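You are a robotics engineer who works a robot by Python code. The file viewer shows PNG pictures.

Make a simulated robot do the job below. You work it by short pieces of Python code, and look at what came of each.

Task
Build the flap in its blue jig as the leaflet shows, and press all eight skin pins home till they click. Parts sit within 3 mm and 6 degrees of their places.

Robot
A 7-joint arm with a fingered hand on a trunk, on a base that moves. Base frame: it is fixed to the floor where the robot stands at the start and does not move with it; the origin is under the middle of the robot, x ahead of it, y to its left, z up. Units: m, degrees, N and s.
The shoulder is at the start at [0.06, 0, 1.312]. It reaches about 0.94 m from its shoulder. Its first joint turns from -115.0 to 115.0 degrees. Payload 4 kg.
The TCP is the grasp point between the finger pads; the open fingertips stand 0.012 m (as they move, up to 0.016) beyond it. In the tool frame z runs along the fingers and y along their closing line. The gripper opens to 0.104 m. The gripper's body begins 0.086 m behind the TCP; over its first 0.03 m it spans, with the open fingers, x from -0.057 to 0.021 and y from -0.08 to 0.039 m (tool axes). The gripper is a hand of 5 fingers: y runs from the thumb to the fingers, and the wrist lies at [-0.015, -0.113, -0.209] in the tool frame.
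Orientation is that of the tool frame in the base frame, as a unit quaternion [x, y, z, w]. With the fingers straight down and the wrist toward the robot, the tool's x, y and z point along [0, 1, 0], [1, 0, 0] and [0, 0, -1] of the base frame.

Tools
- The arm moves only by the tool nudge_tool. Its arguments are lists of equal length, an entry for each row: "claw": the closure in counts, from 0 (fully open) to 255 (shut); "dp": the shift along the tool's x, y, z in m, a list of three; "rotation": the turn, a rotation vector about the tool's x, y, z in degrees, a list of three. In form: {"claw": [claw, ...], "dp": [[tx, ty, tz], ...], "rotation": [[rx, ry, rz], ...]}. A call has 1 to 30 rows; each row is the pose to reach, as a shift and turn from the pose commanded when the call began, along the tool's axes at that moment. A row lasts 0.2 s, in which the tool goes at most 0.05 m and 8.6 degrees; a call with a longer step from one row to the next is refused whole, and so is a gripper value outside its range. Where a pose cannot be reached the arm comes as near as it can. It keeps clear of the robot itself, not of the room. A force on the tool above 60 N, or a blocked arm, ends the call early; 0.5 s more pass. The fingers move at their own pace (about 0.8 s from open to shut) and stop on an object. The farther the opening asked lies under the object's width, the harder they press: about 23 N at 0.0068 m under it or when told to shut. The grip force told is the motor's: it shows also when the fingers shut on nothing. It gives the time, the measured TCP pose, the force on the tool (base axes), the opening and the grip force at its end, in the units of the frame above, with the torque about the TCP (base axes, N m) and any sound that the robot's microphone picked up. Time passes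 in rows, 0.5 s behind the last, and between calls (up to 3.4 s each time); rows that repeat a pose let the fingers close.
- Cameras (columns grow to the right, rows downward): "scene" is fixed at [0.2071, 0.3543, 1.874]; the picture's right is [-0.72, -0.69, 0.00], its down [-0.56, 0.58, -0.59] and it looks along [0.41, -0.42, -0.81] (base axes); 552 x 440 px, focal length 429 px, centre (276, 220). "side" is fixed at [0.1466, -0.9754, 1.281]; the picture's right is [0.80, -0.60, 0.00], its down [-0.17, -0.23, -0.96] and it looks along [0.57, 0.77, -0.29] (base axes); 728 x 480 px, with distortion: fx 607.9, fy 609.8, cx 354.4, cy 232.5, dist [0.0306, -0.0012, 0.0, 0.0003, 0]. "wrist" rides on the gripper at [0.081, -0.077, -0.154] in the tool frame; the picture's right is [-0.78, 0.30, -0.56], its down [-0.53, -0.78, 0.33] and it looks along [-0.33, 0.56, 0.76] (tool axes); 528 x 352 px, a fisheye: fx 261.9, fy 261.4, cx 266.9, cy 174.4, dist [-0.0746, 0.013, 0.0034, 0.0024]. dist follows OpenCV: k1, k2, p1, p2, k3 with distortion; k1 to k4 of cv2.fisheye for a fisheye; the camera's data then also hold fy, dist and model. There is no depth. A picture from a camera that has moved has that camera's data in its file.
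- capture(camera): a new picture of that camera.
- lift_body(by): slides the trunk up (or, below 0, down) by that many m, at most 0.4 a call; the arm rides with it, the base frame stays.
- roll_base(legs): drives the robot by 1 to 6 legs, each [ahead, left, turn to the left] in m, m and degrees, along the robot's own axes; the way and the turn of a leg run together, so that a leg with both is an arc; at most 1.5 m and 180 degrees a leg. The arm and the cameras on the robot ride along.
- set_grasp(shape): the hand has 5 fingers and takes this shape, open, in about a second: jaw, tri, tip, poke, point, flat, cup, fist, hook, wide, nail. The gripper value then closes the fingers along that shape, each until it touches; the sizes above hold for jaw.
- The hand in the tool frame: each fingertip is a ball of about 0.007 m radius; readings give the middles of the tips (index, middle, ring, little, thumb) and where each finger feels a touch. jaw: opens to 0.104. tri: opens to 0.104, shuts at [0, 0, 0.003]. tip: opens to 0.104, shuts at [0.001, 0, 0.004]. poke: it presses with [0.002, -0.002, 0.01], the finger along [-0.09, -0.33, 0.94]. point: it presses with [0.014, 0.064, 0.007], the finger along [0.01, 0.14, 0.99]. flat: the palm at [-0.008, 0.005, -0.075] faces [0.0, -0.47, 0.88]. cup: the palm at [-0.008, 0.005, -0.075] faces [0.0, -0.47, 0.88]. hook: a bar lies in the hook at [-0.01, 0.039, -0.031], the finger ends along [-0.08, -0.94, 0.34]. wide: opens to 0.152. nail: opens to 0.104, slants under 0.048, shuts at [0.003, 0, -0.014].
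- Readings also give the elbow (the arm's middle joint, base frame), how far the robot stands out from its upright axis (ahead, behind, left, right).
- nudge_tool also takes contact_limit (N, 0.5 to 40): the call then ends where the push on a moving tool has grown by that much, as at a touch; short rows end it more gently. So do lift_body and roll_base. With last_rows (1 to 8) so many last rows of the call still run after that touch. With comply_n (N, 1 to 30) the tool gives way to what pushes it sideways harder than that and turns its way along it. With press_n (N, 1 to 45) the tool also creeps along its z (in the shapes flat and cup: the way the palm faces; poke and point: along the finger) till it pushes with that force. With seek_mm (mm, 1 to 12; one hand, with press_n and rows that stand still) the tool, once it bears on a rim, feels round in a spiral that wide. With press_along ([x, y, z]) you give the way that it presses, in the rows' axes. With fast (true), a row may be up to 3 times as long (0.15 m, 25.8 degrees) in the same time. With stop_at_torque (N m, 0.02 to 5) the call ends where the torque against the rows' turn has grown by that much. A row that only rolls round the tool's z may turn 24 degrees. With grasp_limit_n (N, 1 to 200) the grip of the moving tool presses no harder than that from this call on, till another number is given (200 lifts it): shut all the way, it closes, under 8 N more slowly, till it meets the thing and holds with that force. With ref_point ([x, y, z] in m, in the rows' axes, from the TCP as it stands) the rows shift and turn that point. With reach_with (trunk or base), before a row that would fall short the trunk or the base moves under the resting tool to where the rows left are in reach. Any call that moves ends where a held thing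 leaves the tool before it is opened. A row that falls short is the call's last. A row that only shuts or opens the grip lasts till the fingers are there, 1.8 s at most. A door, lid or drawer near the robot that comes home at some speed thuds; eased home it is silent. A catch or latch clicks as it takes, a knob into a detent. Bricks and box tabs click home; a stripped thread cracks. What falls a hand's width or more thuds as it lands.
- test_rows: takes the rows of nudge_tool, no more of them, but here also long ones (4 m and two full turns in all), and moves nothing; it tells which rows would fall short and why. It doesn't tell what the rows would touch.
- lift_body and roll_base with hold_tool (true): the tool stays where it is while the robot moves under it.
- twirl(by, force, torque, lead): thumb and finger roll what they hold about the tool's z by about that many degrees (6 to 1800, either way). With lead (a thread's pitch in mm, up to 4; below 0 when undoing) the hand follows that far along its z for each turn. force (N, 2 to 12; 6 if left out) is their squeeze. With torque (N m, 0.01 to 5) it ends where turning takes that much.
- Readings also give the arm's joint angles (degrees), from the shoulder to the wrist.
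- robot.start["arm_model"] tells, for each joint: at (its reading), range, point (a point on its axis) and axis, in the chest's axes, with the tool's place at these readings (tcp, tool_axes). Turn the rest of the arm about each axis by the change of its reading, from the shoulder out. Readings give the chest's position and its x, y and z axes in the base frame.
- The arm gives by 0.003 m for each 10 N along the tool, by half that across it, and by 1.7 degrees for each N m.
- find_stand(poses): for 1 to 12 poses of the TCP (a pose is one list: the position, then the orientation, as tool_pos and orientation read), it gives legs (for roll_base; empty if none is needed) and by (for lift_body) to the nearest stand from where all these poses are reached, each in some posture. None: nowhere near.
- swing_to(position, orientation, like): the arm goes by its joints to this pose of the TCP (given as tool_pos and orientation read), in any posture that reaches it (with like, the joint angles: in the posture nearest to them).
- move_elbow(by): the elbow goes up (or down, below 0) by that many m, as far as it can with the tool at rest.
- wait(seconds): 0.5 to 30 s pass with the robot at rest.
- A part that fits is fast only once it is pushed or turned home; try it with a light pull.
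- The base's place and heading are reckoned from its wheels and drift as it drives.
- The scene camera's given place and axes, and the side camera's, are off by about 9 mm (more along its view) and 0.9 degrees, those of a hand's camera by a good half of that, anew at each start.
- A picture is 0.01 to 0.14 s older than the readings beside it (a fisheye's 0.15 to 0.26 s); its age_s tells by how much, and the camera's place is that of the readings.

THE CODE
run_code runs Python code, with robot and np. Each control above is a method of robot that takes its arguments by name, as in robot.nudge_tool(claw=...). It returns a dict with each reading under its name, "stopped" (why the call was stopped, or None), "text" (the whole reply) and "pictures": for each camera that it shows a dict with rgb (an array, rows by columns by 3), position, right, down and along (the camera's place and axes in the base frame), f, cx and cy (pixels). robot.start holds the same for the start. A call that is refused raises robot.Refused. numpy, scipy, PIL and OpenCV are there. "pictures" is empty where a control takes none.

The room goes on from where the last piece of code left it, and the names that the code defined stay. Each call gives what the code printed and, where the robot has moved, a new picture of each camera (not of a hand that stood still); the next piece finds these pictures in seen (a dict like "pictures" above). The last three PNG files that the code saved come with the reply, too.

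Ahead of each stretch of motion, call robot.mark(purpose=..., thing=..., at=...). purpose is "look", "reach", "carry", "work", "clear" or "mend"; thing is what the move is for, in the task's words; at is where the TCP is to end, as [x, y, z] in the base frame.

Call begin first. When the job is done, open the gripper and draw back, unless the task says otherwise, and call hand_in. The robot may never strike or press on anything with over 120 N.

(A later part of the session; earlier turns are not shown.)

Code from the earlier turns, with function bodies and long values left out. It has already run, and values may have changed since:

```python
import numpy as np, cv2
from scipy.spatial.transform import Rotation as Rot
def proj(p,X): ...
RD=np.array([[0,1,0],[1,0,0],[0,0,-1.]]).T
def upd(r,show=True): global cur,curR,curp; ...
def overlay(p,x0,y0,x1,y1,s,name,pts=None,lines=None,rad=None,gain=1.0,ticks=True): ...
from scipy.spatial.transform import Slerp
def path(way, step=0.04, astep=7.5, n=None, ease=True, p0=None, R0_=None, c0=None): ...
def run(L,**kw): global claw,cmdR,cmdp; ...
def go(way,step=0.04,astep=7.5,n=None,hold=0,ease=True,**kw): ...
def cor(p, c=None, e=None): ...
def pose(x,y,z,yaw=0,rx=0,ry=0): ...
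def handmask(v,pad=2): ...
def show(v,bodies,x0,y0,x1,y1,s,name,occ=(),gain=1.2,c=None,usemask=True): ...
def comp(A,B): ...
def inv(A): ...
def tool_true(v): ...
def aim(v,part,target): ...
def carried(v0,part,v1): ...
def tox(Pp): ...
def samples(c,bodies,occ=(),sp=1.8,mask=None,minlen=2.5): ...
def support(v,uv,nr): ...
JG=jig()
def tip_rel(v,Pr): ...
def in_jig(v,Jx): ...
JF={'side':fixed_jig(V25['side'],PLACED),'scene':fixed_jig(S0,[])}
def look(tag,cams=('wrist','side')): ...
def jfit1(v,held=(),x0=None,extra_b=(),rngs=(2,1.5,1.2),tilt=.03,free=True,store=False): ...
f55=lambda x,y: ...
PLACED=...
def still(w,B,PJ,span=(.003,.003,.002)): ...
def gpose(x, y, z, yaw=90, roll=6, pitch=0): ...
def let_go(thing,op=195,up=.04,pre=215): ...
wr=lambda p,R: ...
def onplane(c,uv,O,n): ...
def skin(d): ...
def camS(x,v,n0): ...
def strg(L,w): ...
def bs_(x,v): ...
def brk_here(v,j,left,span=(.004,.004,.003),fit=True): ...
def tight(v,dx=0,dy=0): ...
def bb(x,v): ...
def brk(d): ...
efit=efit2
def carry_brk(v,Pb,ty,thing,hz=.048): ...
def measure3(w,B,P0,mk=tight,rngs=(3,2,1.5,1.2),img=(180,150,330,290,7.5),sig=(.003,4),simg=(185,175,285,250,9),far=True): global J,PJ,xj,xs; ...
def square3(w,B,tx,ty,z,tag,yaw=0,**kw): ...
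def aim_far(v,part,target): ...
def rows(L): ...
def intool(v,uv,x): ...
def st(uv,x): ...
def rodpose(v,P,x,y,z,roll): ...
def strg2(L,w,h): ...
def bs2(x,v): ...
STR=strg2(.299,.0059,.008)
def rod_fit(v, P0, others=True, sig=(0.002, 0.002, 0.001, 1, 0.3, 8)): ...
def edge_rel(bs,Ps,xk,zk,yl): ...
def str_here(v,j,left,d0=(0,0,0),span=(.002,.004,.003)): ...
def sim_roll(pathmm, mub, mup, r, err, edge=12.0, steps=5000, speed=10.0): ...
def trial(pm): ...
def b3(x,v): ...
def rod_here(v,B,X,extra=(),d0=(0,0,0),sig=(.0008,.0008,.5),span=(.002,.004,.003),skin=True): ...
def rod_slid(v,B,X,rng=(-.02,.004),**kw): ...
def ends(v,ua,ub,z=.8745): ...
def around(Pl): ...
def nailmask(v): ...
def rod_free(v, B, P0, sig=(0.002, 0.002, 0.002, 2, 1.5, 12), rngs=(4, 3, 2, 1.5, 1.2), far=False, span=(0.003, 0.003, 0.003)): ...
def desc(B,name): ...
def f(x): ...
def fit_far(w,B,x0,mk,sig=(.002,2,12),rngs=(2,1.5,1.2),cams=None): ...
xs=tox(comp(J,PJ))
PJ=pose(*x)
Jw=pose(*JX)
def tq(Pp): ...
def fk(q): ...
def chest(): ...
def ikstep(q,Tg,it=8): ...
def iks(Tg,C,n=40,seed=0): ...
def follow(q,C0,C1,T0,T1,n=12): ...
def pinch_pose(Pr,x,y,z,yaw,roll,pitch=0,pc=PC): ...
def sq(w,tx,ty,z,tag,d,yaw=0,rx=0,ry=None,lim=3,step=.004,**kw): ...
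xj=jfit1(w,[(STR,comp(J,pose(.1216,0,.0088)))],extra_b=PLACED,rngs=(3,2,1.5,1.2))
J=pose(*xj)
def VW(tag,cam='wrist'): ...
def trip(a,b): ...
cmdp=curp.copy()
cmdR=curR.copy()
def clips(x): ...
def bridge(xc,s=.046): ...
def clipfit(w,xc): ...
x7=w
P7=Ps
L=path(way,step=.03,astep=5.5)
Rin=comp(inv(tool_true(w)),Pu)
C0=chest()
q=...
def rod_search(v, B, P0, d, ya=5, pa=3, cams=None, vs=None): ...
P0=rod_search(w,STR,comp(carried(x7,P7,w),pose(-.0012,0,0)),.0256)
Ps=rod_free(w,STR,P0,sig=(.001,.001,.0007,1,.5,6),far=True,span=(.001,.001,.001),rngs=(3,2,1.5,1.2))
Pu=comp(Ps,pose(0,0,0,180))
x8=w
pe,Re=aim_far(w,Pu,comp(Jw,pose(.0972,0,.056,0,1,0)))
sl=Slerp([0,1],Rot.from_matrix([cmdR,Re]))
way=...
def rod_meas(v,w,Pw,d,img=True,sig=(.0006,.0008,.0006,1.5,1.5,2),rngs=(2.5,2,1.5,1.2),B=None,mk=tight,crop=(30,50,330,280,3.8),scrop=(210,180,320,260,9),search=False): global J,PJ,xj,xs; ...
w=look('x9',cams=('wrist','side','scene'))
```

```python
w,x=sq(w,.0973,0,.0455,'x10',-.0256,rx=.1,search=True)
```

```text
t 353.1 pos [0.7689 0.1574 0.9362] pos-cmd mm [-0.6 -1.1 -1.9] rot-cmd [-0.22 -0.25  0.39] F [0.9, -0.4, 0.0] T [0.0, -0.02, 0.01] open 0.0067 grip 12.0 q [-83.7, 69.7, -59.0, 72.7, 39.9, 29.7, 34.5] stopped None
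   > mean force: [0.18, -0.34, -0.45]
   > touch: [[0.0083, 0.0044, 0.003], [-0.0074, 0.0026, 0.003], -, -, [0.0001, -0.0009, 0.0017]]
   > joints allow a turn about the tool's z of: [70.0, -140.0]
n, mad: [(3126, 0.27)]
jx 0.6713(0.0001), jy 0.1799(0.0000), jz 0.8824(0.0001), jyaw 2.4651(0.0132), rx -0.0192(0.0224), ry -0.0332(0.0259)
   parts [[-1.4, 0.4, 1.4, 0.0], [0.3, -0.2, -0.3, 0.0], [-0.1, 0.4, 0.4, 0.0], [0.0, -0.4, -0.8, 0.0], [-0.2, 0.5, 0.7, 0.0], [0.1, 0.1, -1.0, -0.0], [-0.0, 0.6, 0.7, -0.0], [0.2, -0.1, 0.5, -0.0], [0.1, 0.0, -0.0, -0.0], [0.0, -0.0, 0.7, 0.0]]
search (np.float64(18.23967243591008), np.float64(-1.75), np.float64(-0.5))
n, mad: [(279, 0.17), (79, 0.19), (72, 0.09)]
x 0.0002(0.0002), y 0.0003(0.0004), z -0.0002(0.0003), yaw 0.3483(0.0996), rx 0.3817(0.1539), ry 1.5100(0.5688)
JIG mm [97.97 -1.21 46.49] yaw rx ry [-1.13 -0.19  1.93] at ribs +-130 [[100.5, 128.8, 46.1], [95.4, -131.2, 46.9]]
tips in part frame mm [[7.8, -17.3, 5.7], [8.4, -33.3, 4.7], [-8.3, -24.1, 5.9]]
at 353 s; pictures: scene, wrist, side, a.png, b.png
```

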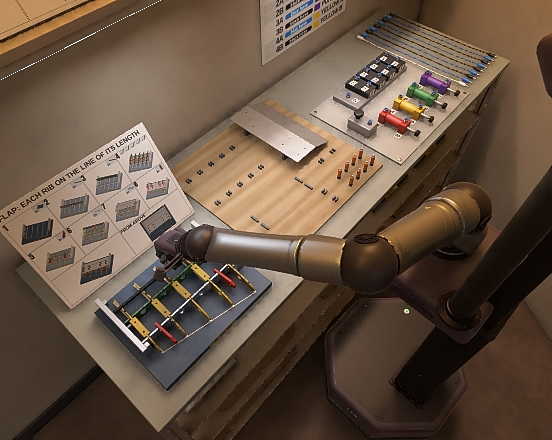

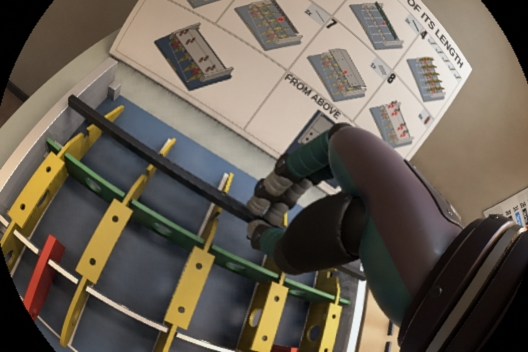

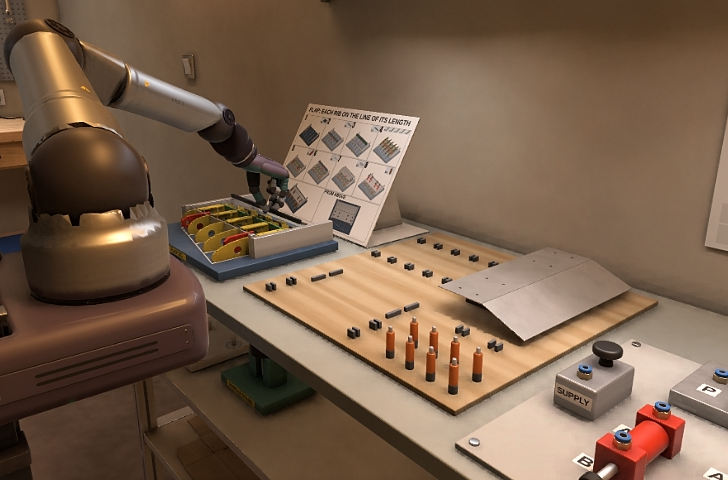

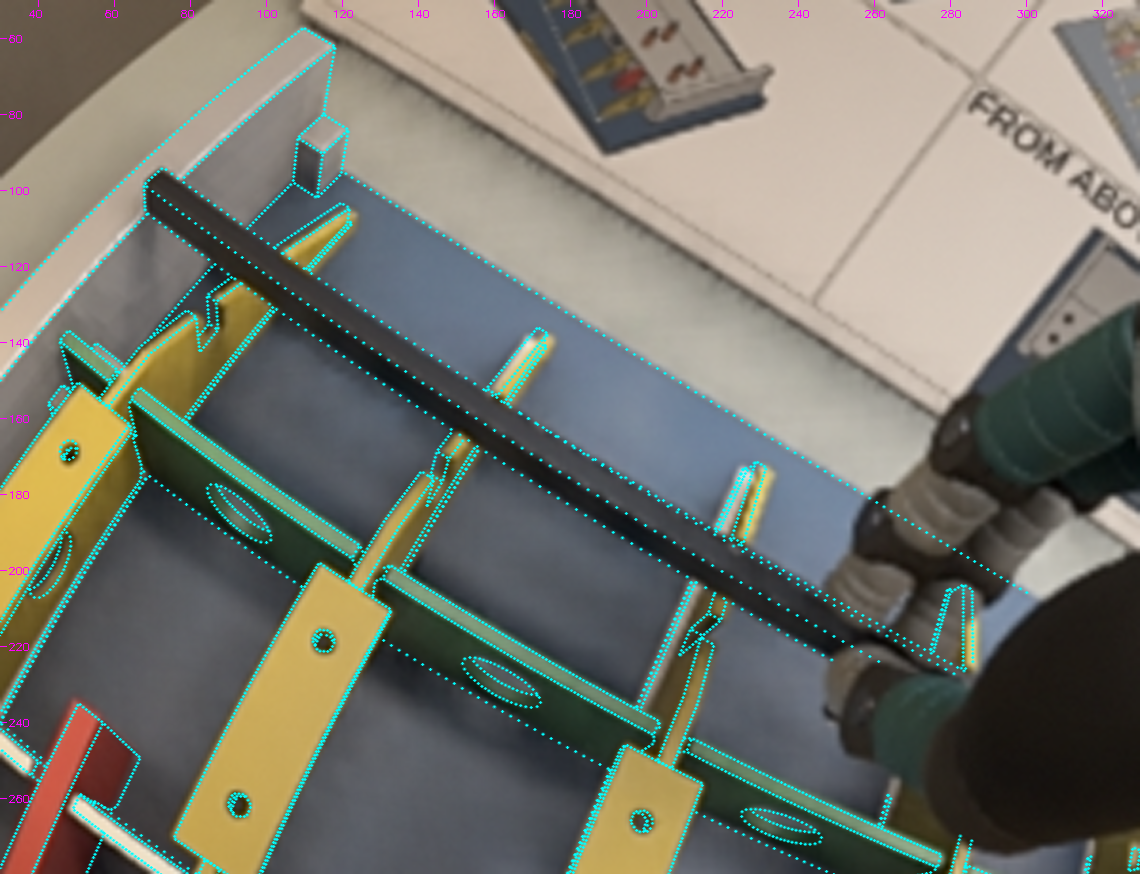

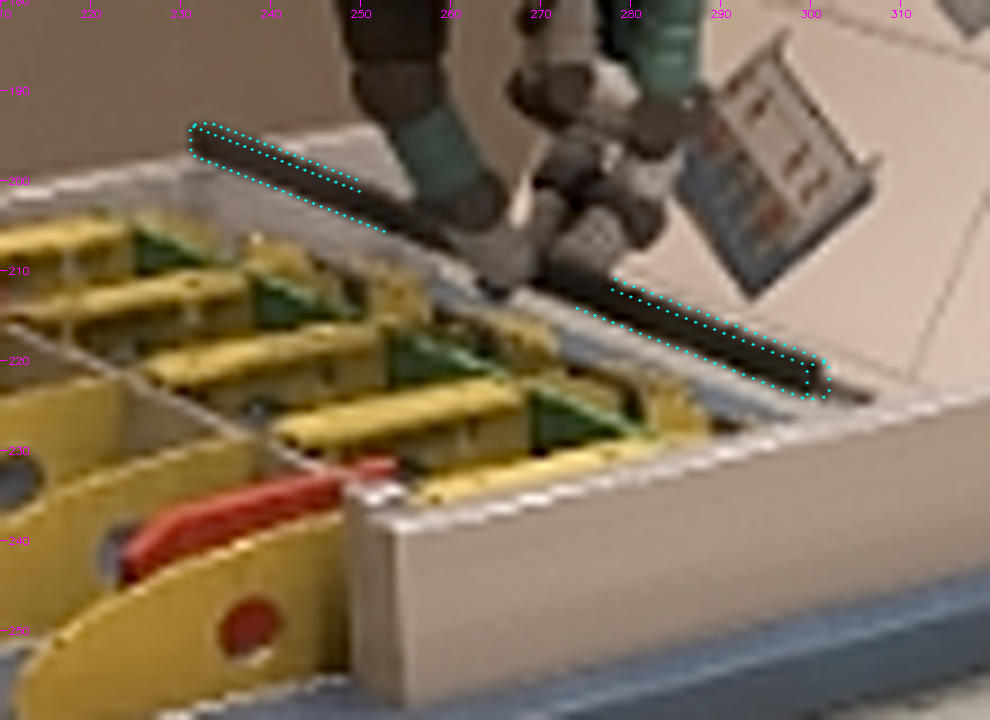

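```python
Pw=pose(*xs); p1,R=aim(w,Pw,comp(J,pose(.0974,.0001,.044,0,0,1.5)))
go([(p1,R),(p1-[0,0,.0105],R)],step=.0025,astep=1,hold=3,ease=False,contact_limit=3)
v=look('x11',cams=('wrist','side','scene')); x=rod_meas(v,w,Pw,-.0256,search=True); w=v
```

```text
t 355.1 pos [0.7691 0.1588 0.9232] pos-cmd mm [-0.2 -1.  -1.8] rot-cmd [-0.2  -0.09 -0.09] F [-0.2, -0.1, -0.6] T [0.01, -0.01, -0.04] open 0.0067 grip 12.5 q [-83.4, 70.5, -57.8, 73.0, 40.3, 27.6, 34.0] stopped None
   > mean force: [-0.01, 0.39, -0.44]
   > touch: [[0.008, 0.0057, 0.003], [-0.0074, 0.004, 0.0035], -, -, [0.0006, -0.0011, 0.0022]]
   > joints allow a turn about the tool's z of: [70.0, -140.0]
n, mad: [(3232, 0.24)]
jx 0.6720(0.0001), jy 0.1800(0.0000), jz 0.8823(0.0001), jyaw 2.4634(0.0128), rx -0.0195(0.0215), ry -0.0206(0.0252)
   parts [[-1.3, 0.3, 1.1, 0.0], [0.3, -0.2, -0.2, 0.1], [-0.1, 0.3, 0.4, 0.0], [-0.0, -0.5, -0.8, 0.1], [-0.2, 0.5, 1.0, 0.0], [0.1, -0.2, -1.2, 0.0], [-0.0, 0.8, 0.9, -0.0], [0.2, -0.1, 0.3, -0.0], [0.0, 0.0, -0.0, -0.0], [0.2, -0.0, -0.2, 0.0]]
search (np.float64(16.26641384835662), np.float64(0.0), np.float64(0.0))
n, mad: [(294, 0.13), (77, 0.28), (72, 0.14)]
x -0.0000(0.0002), y 0.0005(0.0004), z -0.0001(0.0003), yaw -0.1371(0.1121), rx -0.0849(0.1719), ry -0.1063(0.5597)
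JIG mm [97.67  0.47 34.32] yaw rx ry [-0.59 -0.08  1.59] at ribs +-130 [[99.0, 130.4, 34.1], [96.3, -129.5, 34.5]]
tips in part frame mm [[7.8, -17.8, 5.8], [8.5, -33.7, 4.8], [-8.3, -24.6, 6.0]]
at 355 s; pictures: scene, wrist, side, a.png, b.png
```

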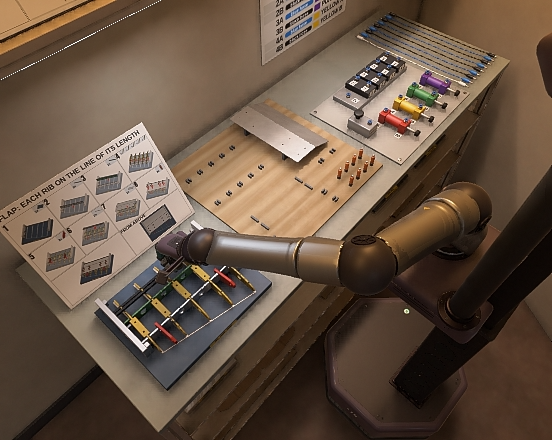

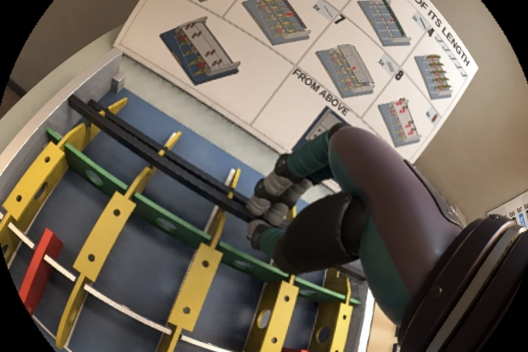

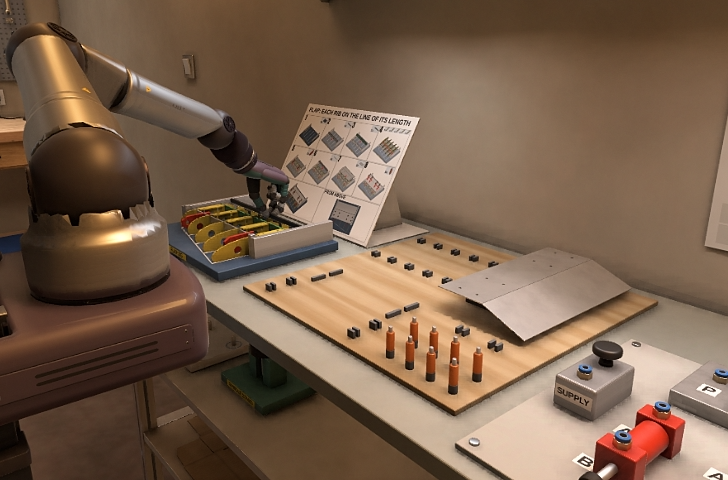

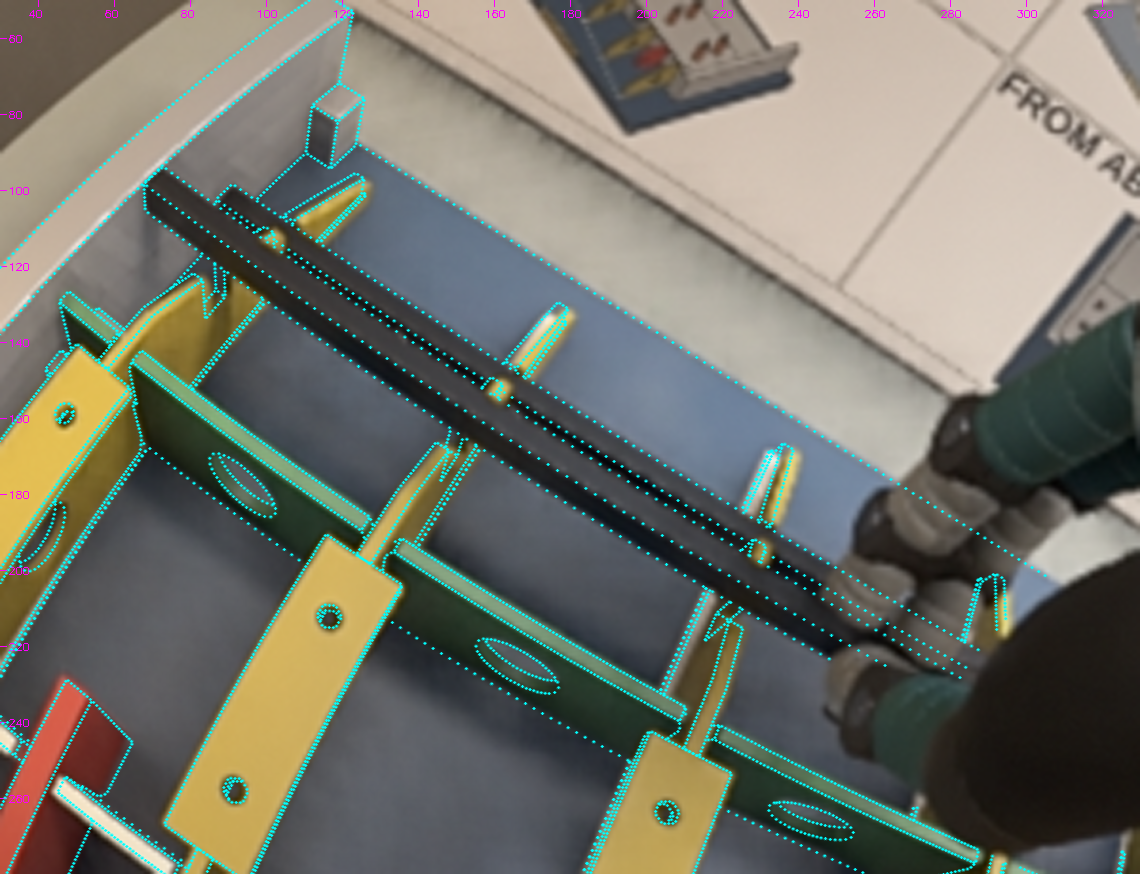

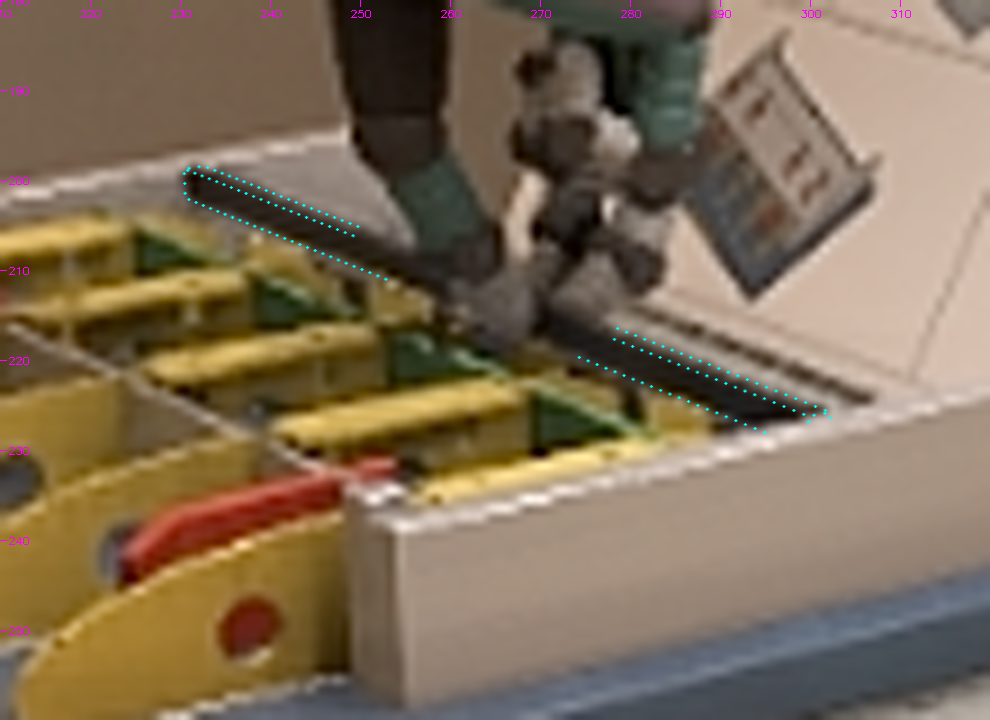

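```python
Pw=pose(*xs); p1,R=aim(w,Pw,comp(J,pose(.0974,.0003,.0325,0.02,0,1.5)))
L=[(p1,R,255)]*2+path([(p1-[0,0,.011],R)],p0=p1,R0_=R,n=6,ease=False); L+=[L[-1]]*2
run(L,contact_limit=3)
v=look('x12',cams=('wrist','side','scene')); x=rod_meas(v,w,Pw,-.0256); w=v
```

```text
t 357.6 pos [0.7673 0.1581 0.9126] pos-cmd mm [0. 0. 0.] rot-cmd [-0.07 -0.28  0.19] F [1.2, -0.9, 1.4] T [-0.02, 0.02, -0.04] open 0.0054 grip 12.0 q [-83.0, 70.9, -56.3, 73.6, 40.6, 25.3, 33.1] stopped stopped in row 10: the force on the tool changed by as much as was asked; the commanded pose now lies on the row's line, as far along as the tool got
   > mean force: [1.31, 0.59, 1.96]
   > touch: [[0.0095, 0.0047, 0.003], [-0.008, 0.0045, 0.0035], -, -, [0.0011, -0.0014, 0.002]]
   > joints allow a turn about the tool's z of: [70.0, -140.0]
   > stopped in row 10: the force on the tool changed by as much as was asked; the commanded pose now lies on the row's line, as far along as the tool got
n, mad: [(3313, 0.25)]
jx 0.6702(0.0001), jy 0.1798(0.0000), jz 0.8818(0.0001), jyaw 2.4580(0.0129), rx 0.0297(0.0212), ry -0.0561(0.0252)
   parts [[-0.9, 0.2, 0.6, 0.0], [0.1, -0.2, -0.1, 0.1], [-0.3, 0.3, 0.6, 0.0], [-0.0, 0.7, 1.2, -0.1], [-0.0, -0.6, -0.4, -0.1], [-0.1, -0.2, -1.1, 0.0], [-0.3, 0.8, 2.0, -0.0], [0.2, -0.1, 0.2, -0.0], [-0.0, 0.0, 0.0, -0.0], [0.2, -0.1, -0.1, 0.0]]
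n, mad: [(133, 0.57), (45, 0.57), (72, 0.5)]
x 0.0011(0.0002), y -0.0000(0.0008), z -0.0002(0.0004), yaw -0.3781(0.1863), rx -1.4488(0.2781), ry 0.0882(1.2728)
JIG mm [98.35 -0.07 22.54] yaw rx ry [-0.03 -1.32  1.44] at ribs +-130 [[98.4, 129.9, 19.5], [98.3, -130.0, 25.5]]
tips in part frame mm [[6.8, -16.8, 5.8], [7.1, -33.4, 4.4], [-8.8, -24.4, 5.1]]
at 358 s; pictures: scene, wrist, side, a.png, b.png
```

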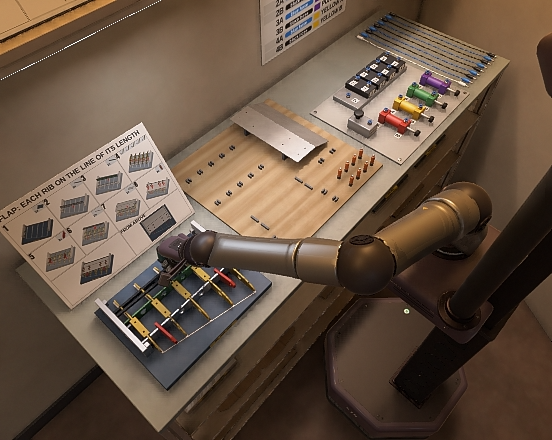

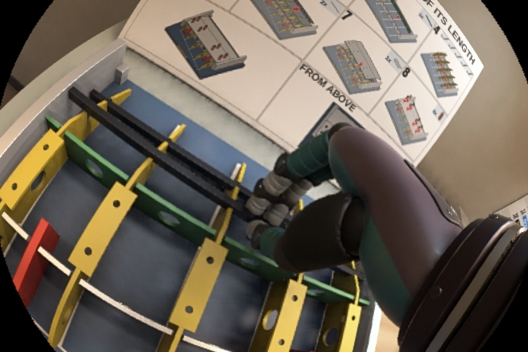

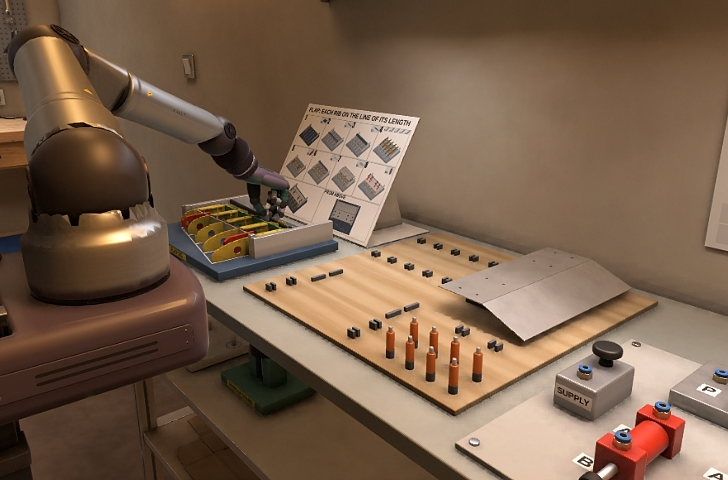

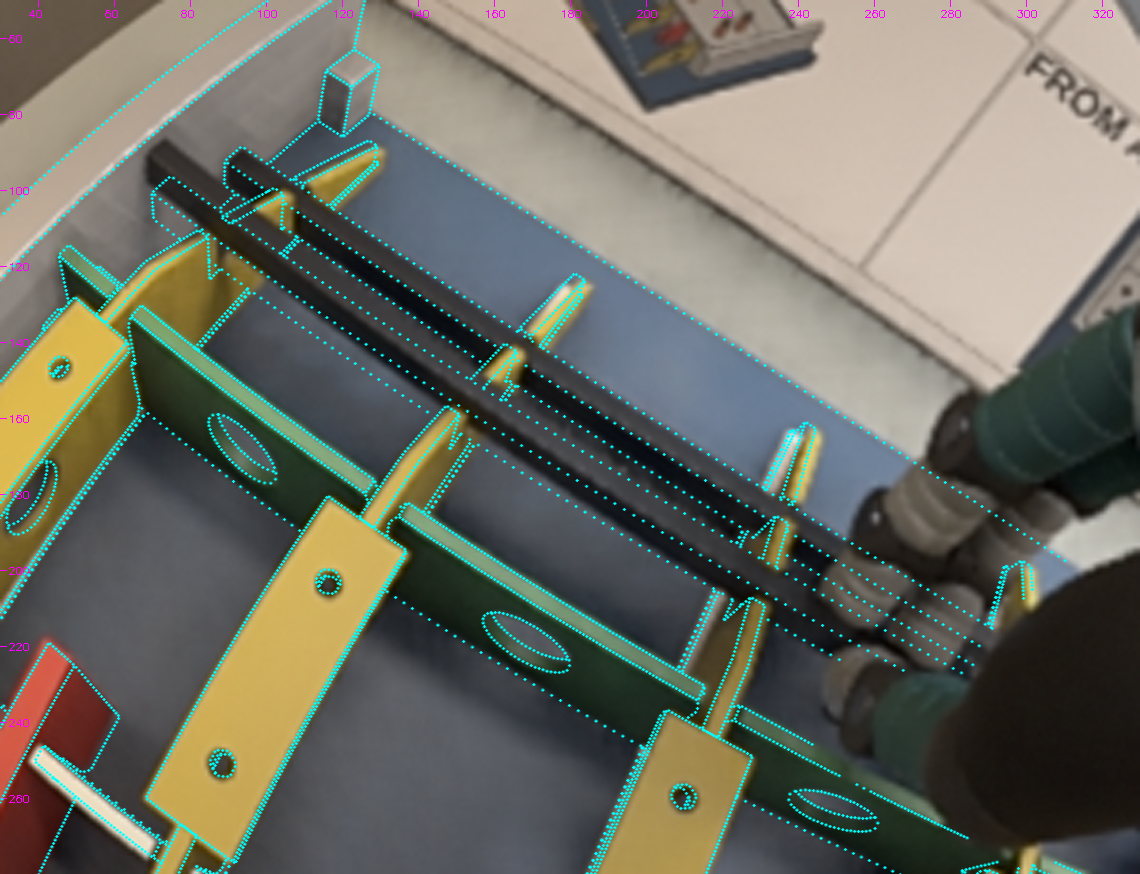

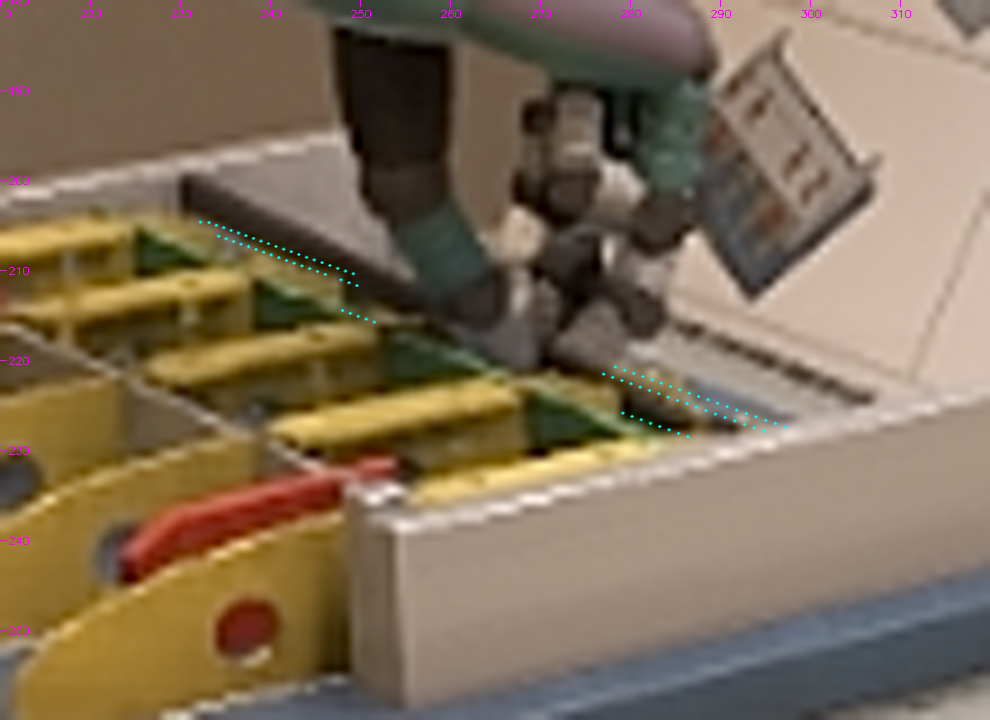

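```python
x11=VW('x11'); P0=comp(comp(Pw,pose(0,-.0256,.004,0,3,0)),pose(0,.0256,-.004))
x=rod_meas(w,x11,P0,-.0256,search=True,crop=(50,70,200,190,7.5),scrop=(210,180,320,260,9))
overlay(w,55,75,135,145,13,'c.png',gain=1.7)
```

```text
n, mad: [(3258, 0.26)]
jx 0.6702(0.0001), jy 0.1798(0.0000), jz 0.8818(0.0001), jyaw 2.4581(0.0129), rx 0.0297(0.0213), ry -0.0561(0.0252)
   parts [[-0.9, 0.2, 0.6, 0.0], [0.1, -0.2, -0.1, 0.1], [-0.3, 0.3, 0.6, 0.0], [-0.0, 0.7, 1.2, -0.1], [-0.0, -0.6, -0.3, -0.1], [-0.1, -0.2, -1.2, 0.0], [-0.3, 0.8, 2.0, -0.0], [0.3, -0.1, 0.2, -0.0], [-0.0, -0.0, 0.0, 0.0], [0.1, -0.1, -0.2, 0.0]]
search (np.float64(15.351443290439835), np.float64(0.0), np.float64(0.0))
n, mad: [(265, 0.11), (47, 0.16), (73, 0.06)]
x 0.0001(0.0002), y 0.0001(0.0005), z -0.0001(0.0003), yaw -0.1896(0.1418), rx -0.3955(0.2203), ry 0.1521(0.5550)
JIG mm [97.28  0.35 24.48] yaw rx ry [0.16 2.74 1.52] at ribs +-130 [[97.1, 130.2, 30.7], [97.5, -129.5, 18.3]]
tips in part frame mm [[7.9, -16.9, 5.1], [8.1, -33.5, 4.9], [-7.8, -24.4, 4.9]]
at 358 s; pictures: a.png, b.png, c.png
```

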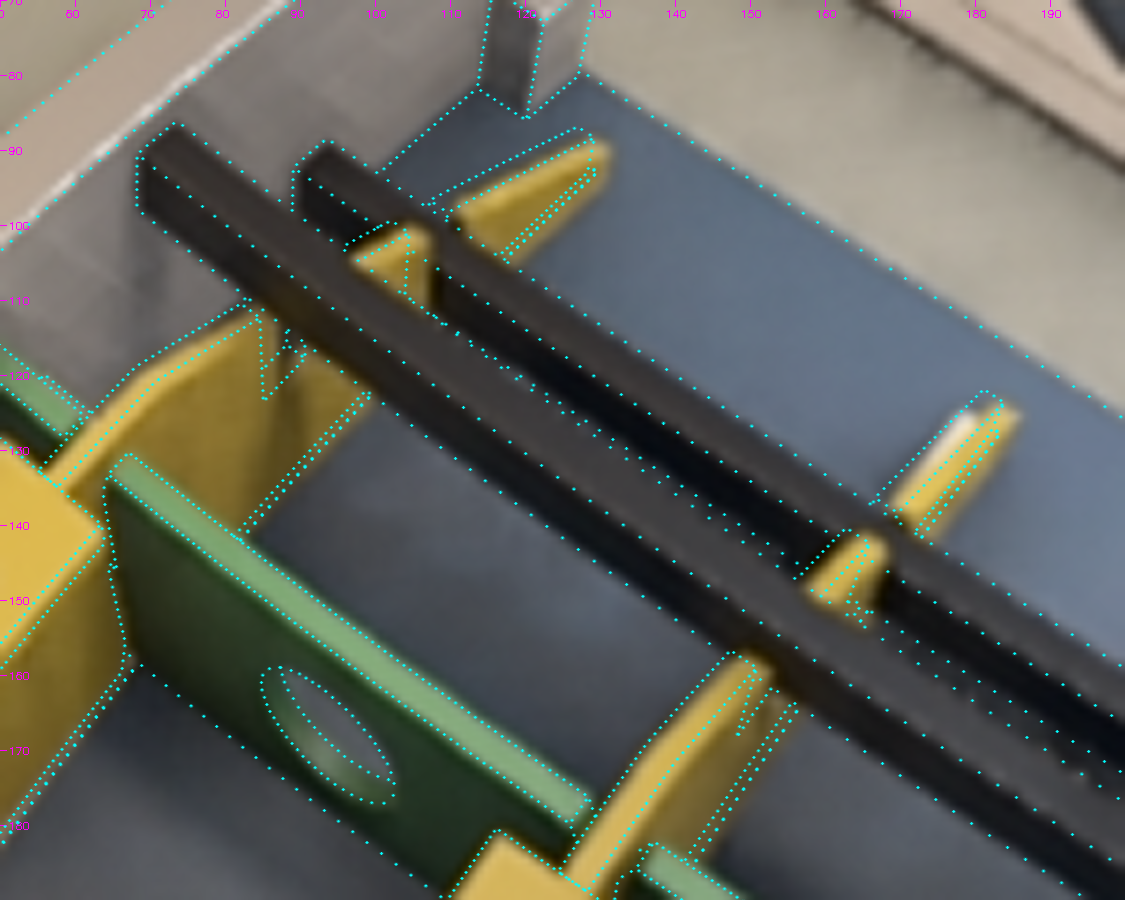

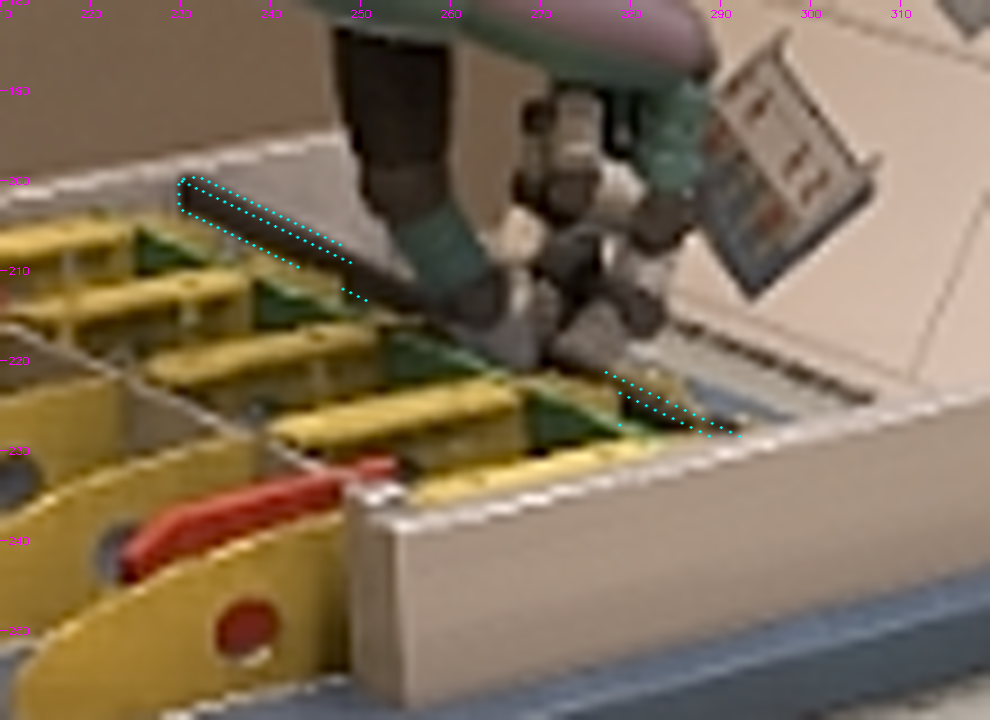

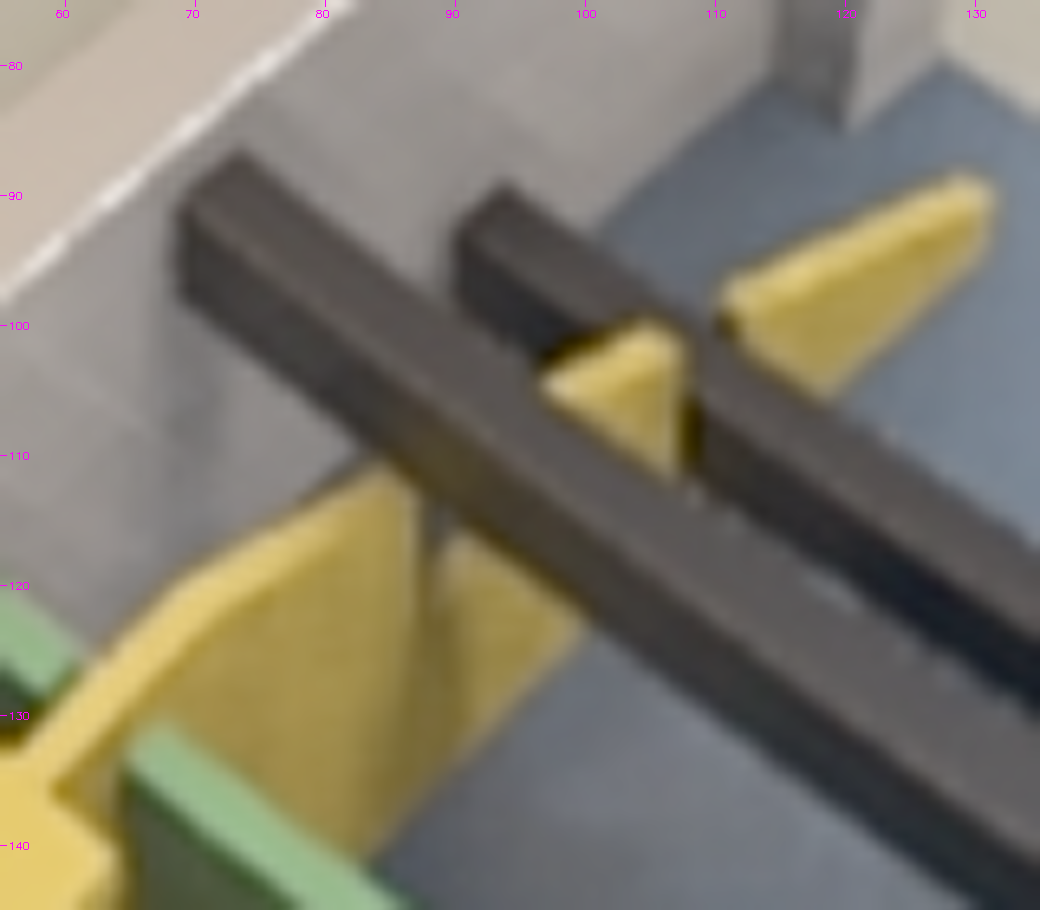

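```python
Pw=pose(*xs); pa,Ra=aim(w,Pw,comp(J,pose(.0982,.0002,.0262,-.65,2.74,1.5))); pb,Rb=aim(w,Pw,comp(J,pose(.0981,.0002,.0228,-.45,0.2,1.5)))
L=path([(pa,Ra)],n=2,ease=False); L+=[L[-1]]; L+=path([(pb,Rb)],p0=pa,R0_=Ra,n=5,ease=False); L+=[L[-1]]*3
run(L,contact_limit=5)
v=look('x13',cams=('wrist','side','scene')); x=rod_meas(v,w,Pw,-.0256,search=True); w=v
```

```text
t 359.9 pos [0.7676 0.1581 0.9125] pos-cmd mm [-0.3 -0.2  0.4] rot-cmd [ 0.06 -0.55  0.32] F [0.1, 0.2, -0.5] T [0.0, 0.0, 0.02] open 0.0052 grip 12.0 q [-83.8, 72.7, -58.7, 71.7, 39.0, 28.6, 35.3] stopped None
   > mean force: [-0.01, -0.35, -0.21]
   > touch: [[0.0091, 0.0052, 0.0033], [-0.0082, 0.0045, 0.0029], -, -, [0.0006, -0.0018, 0.0015]]
   > joints allow a turn about the tool's z of: [70.0, -140.0]
n, mad: [(3324, 0.24)]
jx 0.6716(0.0001), jy 0.1792(0.0000), jz 0.8814(0.0001), jyaw 2.3857(0.0127), rx -0.0336(0.0206), ry -0.0415(0.0251)
   parts [[-0.9, 0.3, 0.8, 0.0], [0.1, -0.2, -0.2, 0.1], [-0.3, 0.4, 0.5, 0.0], [-0.1, -0.5, -0.8, 0.1], [-0.1, 0.3, 1.2, 0.0], [-0.1, -0.2, -1.2, 0.0], [-0.2, -0.4, -0.4, 0.0], [0.3, -0.1, -0.0, -0.0], [0.0, 0.0, 0.0, 0.0], [0.2, -0.1, -0.3, 0.0]]
search (np.float64(14.66880019158836), np.float64(0.5), np.float64(-1.0))
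n, mad: [(284, 0.14), (45, 0.49), (66, 0.1)]
x -0.0000(0.0002), y 0.0003(0.0005), z -0.0006(0.0003), yaw -0.1103(0.1421), rx -0.0435(0.2251), ry 0.0566(0.5781)
JIG mm [97.65  0.4  22.24] yaw rx ry [-0.04 -0.95  1.32] at ribs +-130 [[97.7, 130.4, 20.1], [97.6, -129.6, 24.4]]
tips in part frame mm [[8.0, -17.2, 5.8], [8.1, -33.8, 5.3], [-7.7, -24.7, 5.5]]
at 360 s; pictures: scene, wrist, side, a.png, b.png
```

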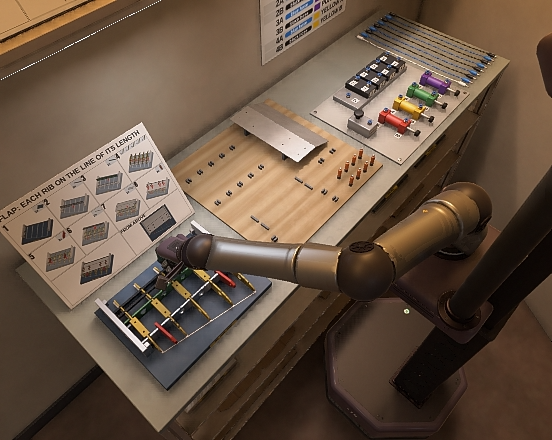

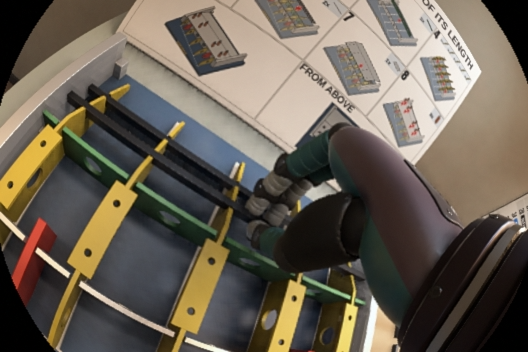

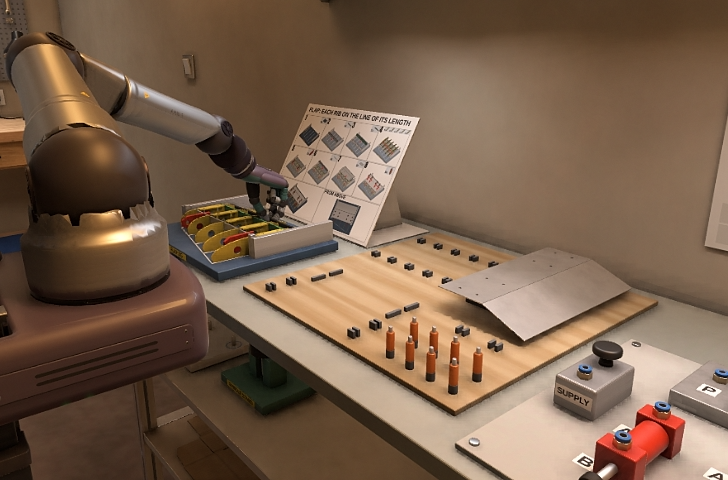

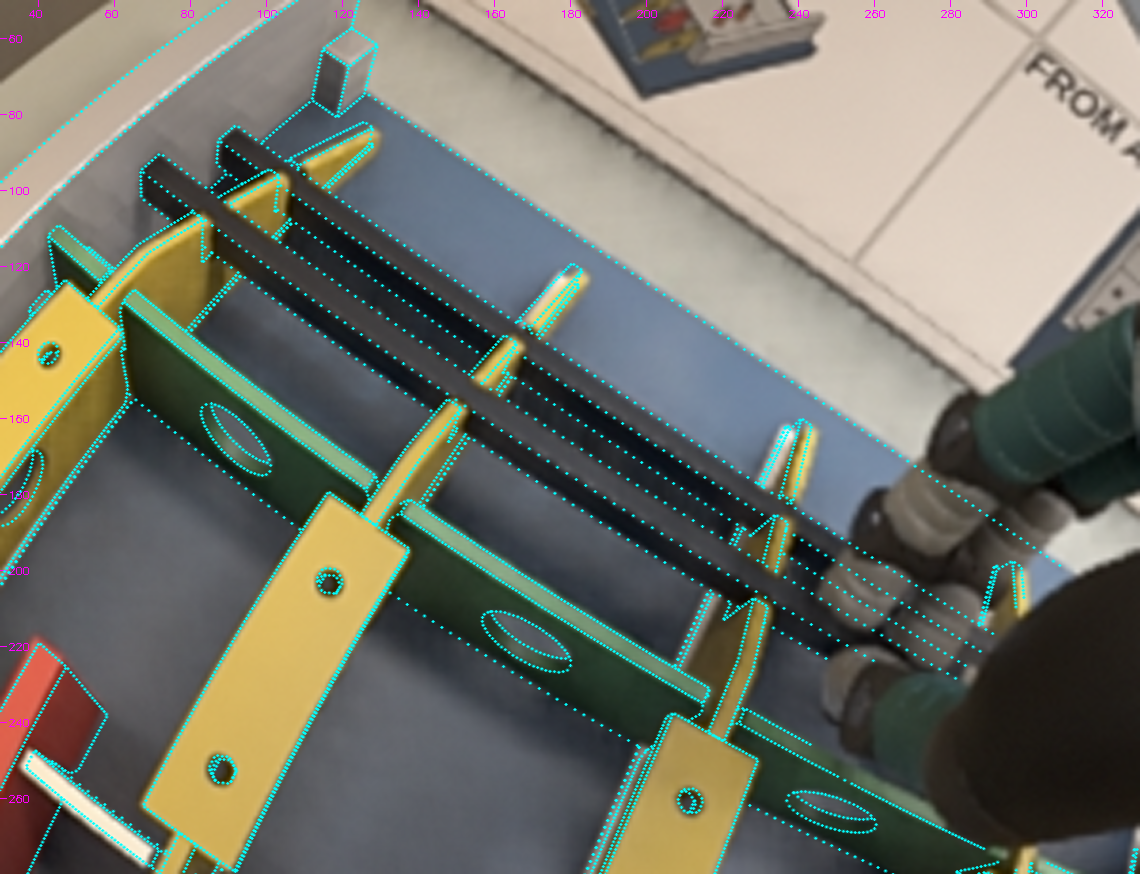

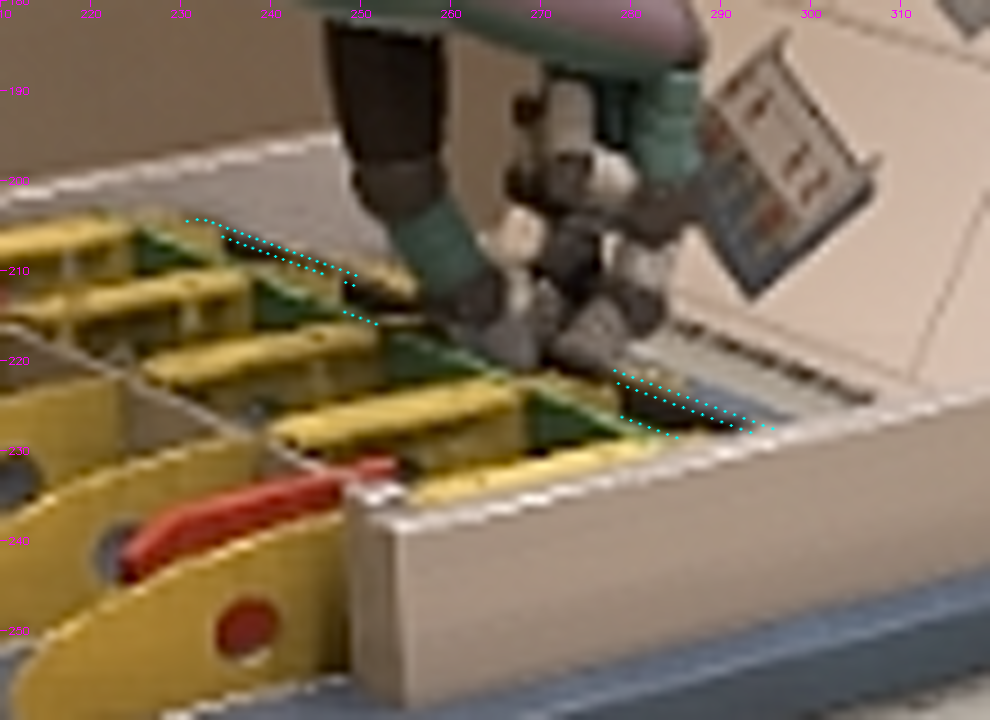

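```python
robot.mark(purpose='clear',thing='black stringer',at=[float(a) for a in cmdp+[0,0,.06]])
p0=cmdp.copy()
L=[(p0,cmdR,238),(p0,cmdR,229),(p0+[0,0,.002],cmdR,229)]+path([(p0+[0,0,.03],None,222),(p0+[0,-.01,.06],None,200)],p0=p0+[0,0,.002],c0=229,step=.014,ease=False)
run(L+[L[-1]]*3)
w=look('x14',cams=('wrist','side','scene'))
xj=jfit1(w,[(STR,comp(J,pose(.0975,0,.017)))],extra_b=PLACED,rngs=(3,2,1.5,1.2)); J=pose(*xj)
x,cams,occ=fit_far(w,STR,np.r_[.0975,0,.0168,0,0,0],handmask,sig=(.0015,.7,3),rngs=(3,2,1.5,1.2)); print(np.round(x*[1e3,1e3,1e3,1,1,1],2))
overlay(w,20,90,380,350,3.2,'a.png',gain=1.3); overlay(w['far'][1],100,210,250,340,7,'b.png',gain=1.3)
```

```text
t 362.5 pos [0.7684 0.1494 0.9723] pos-cmd mm [0.5 1.1 0.2] rot-cmd [ 0.06 -0.55  0.32] F [0.6, -0.3, 0.3] T [0.02, 0.02, 0.01] open 0.021 grip 0.1 q [-84.8, 66.0, -60.6, 73.9, 36.4, 32.0, 33.0] stopped None
   > mean force: [-0.12, 0.28, -0.06]
   > joints allow a turn about the tool's z of: [70.0, -140.0]
n, mad: [(3347, 0.24)]
jx 0.6703(0.0001), jy 0.1799(0.0000), jz 0.8812(0.0001), jyaw 2.4548(0.0136), rx -0.0177(0.0253), ry -0.0457(0.0268)
   parts [[-0.4, 0.1, -0.3, 0.0], [-0.0, -0.1, -0.3, 0.0], [-0.4, 0.3, 0.7, 0.0], [-0.3, 0.7, 1.6, -0.1], [-0.2, 0.5, 0.8, 0.0], [-0.0, -0.2, -0.6, 0.0], [-0.3, 0.3, 0.8, -0.0], [0.1, -0.1, 0.8, -0.0], [0.1, 0.1, -0.9, -0.0], [0.3, -0.0, -0.3, 0.0]]
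n, mad: [(271, 0.12), (34, 0.45), (102, 0.08)]
x 0.0987(0.0002), y 0.0008(0.0006), z 0.0154(0.0005), yaw 0.1798(0.1652), rx 0.2237(0.3543), ry 0.8326(0.6748)
[98.69  0.76 15.41  0.18  0.22  0.83]
at 363 s; pictures: scene, wrist, side, a.png, b.png
```

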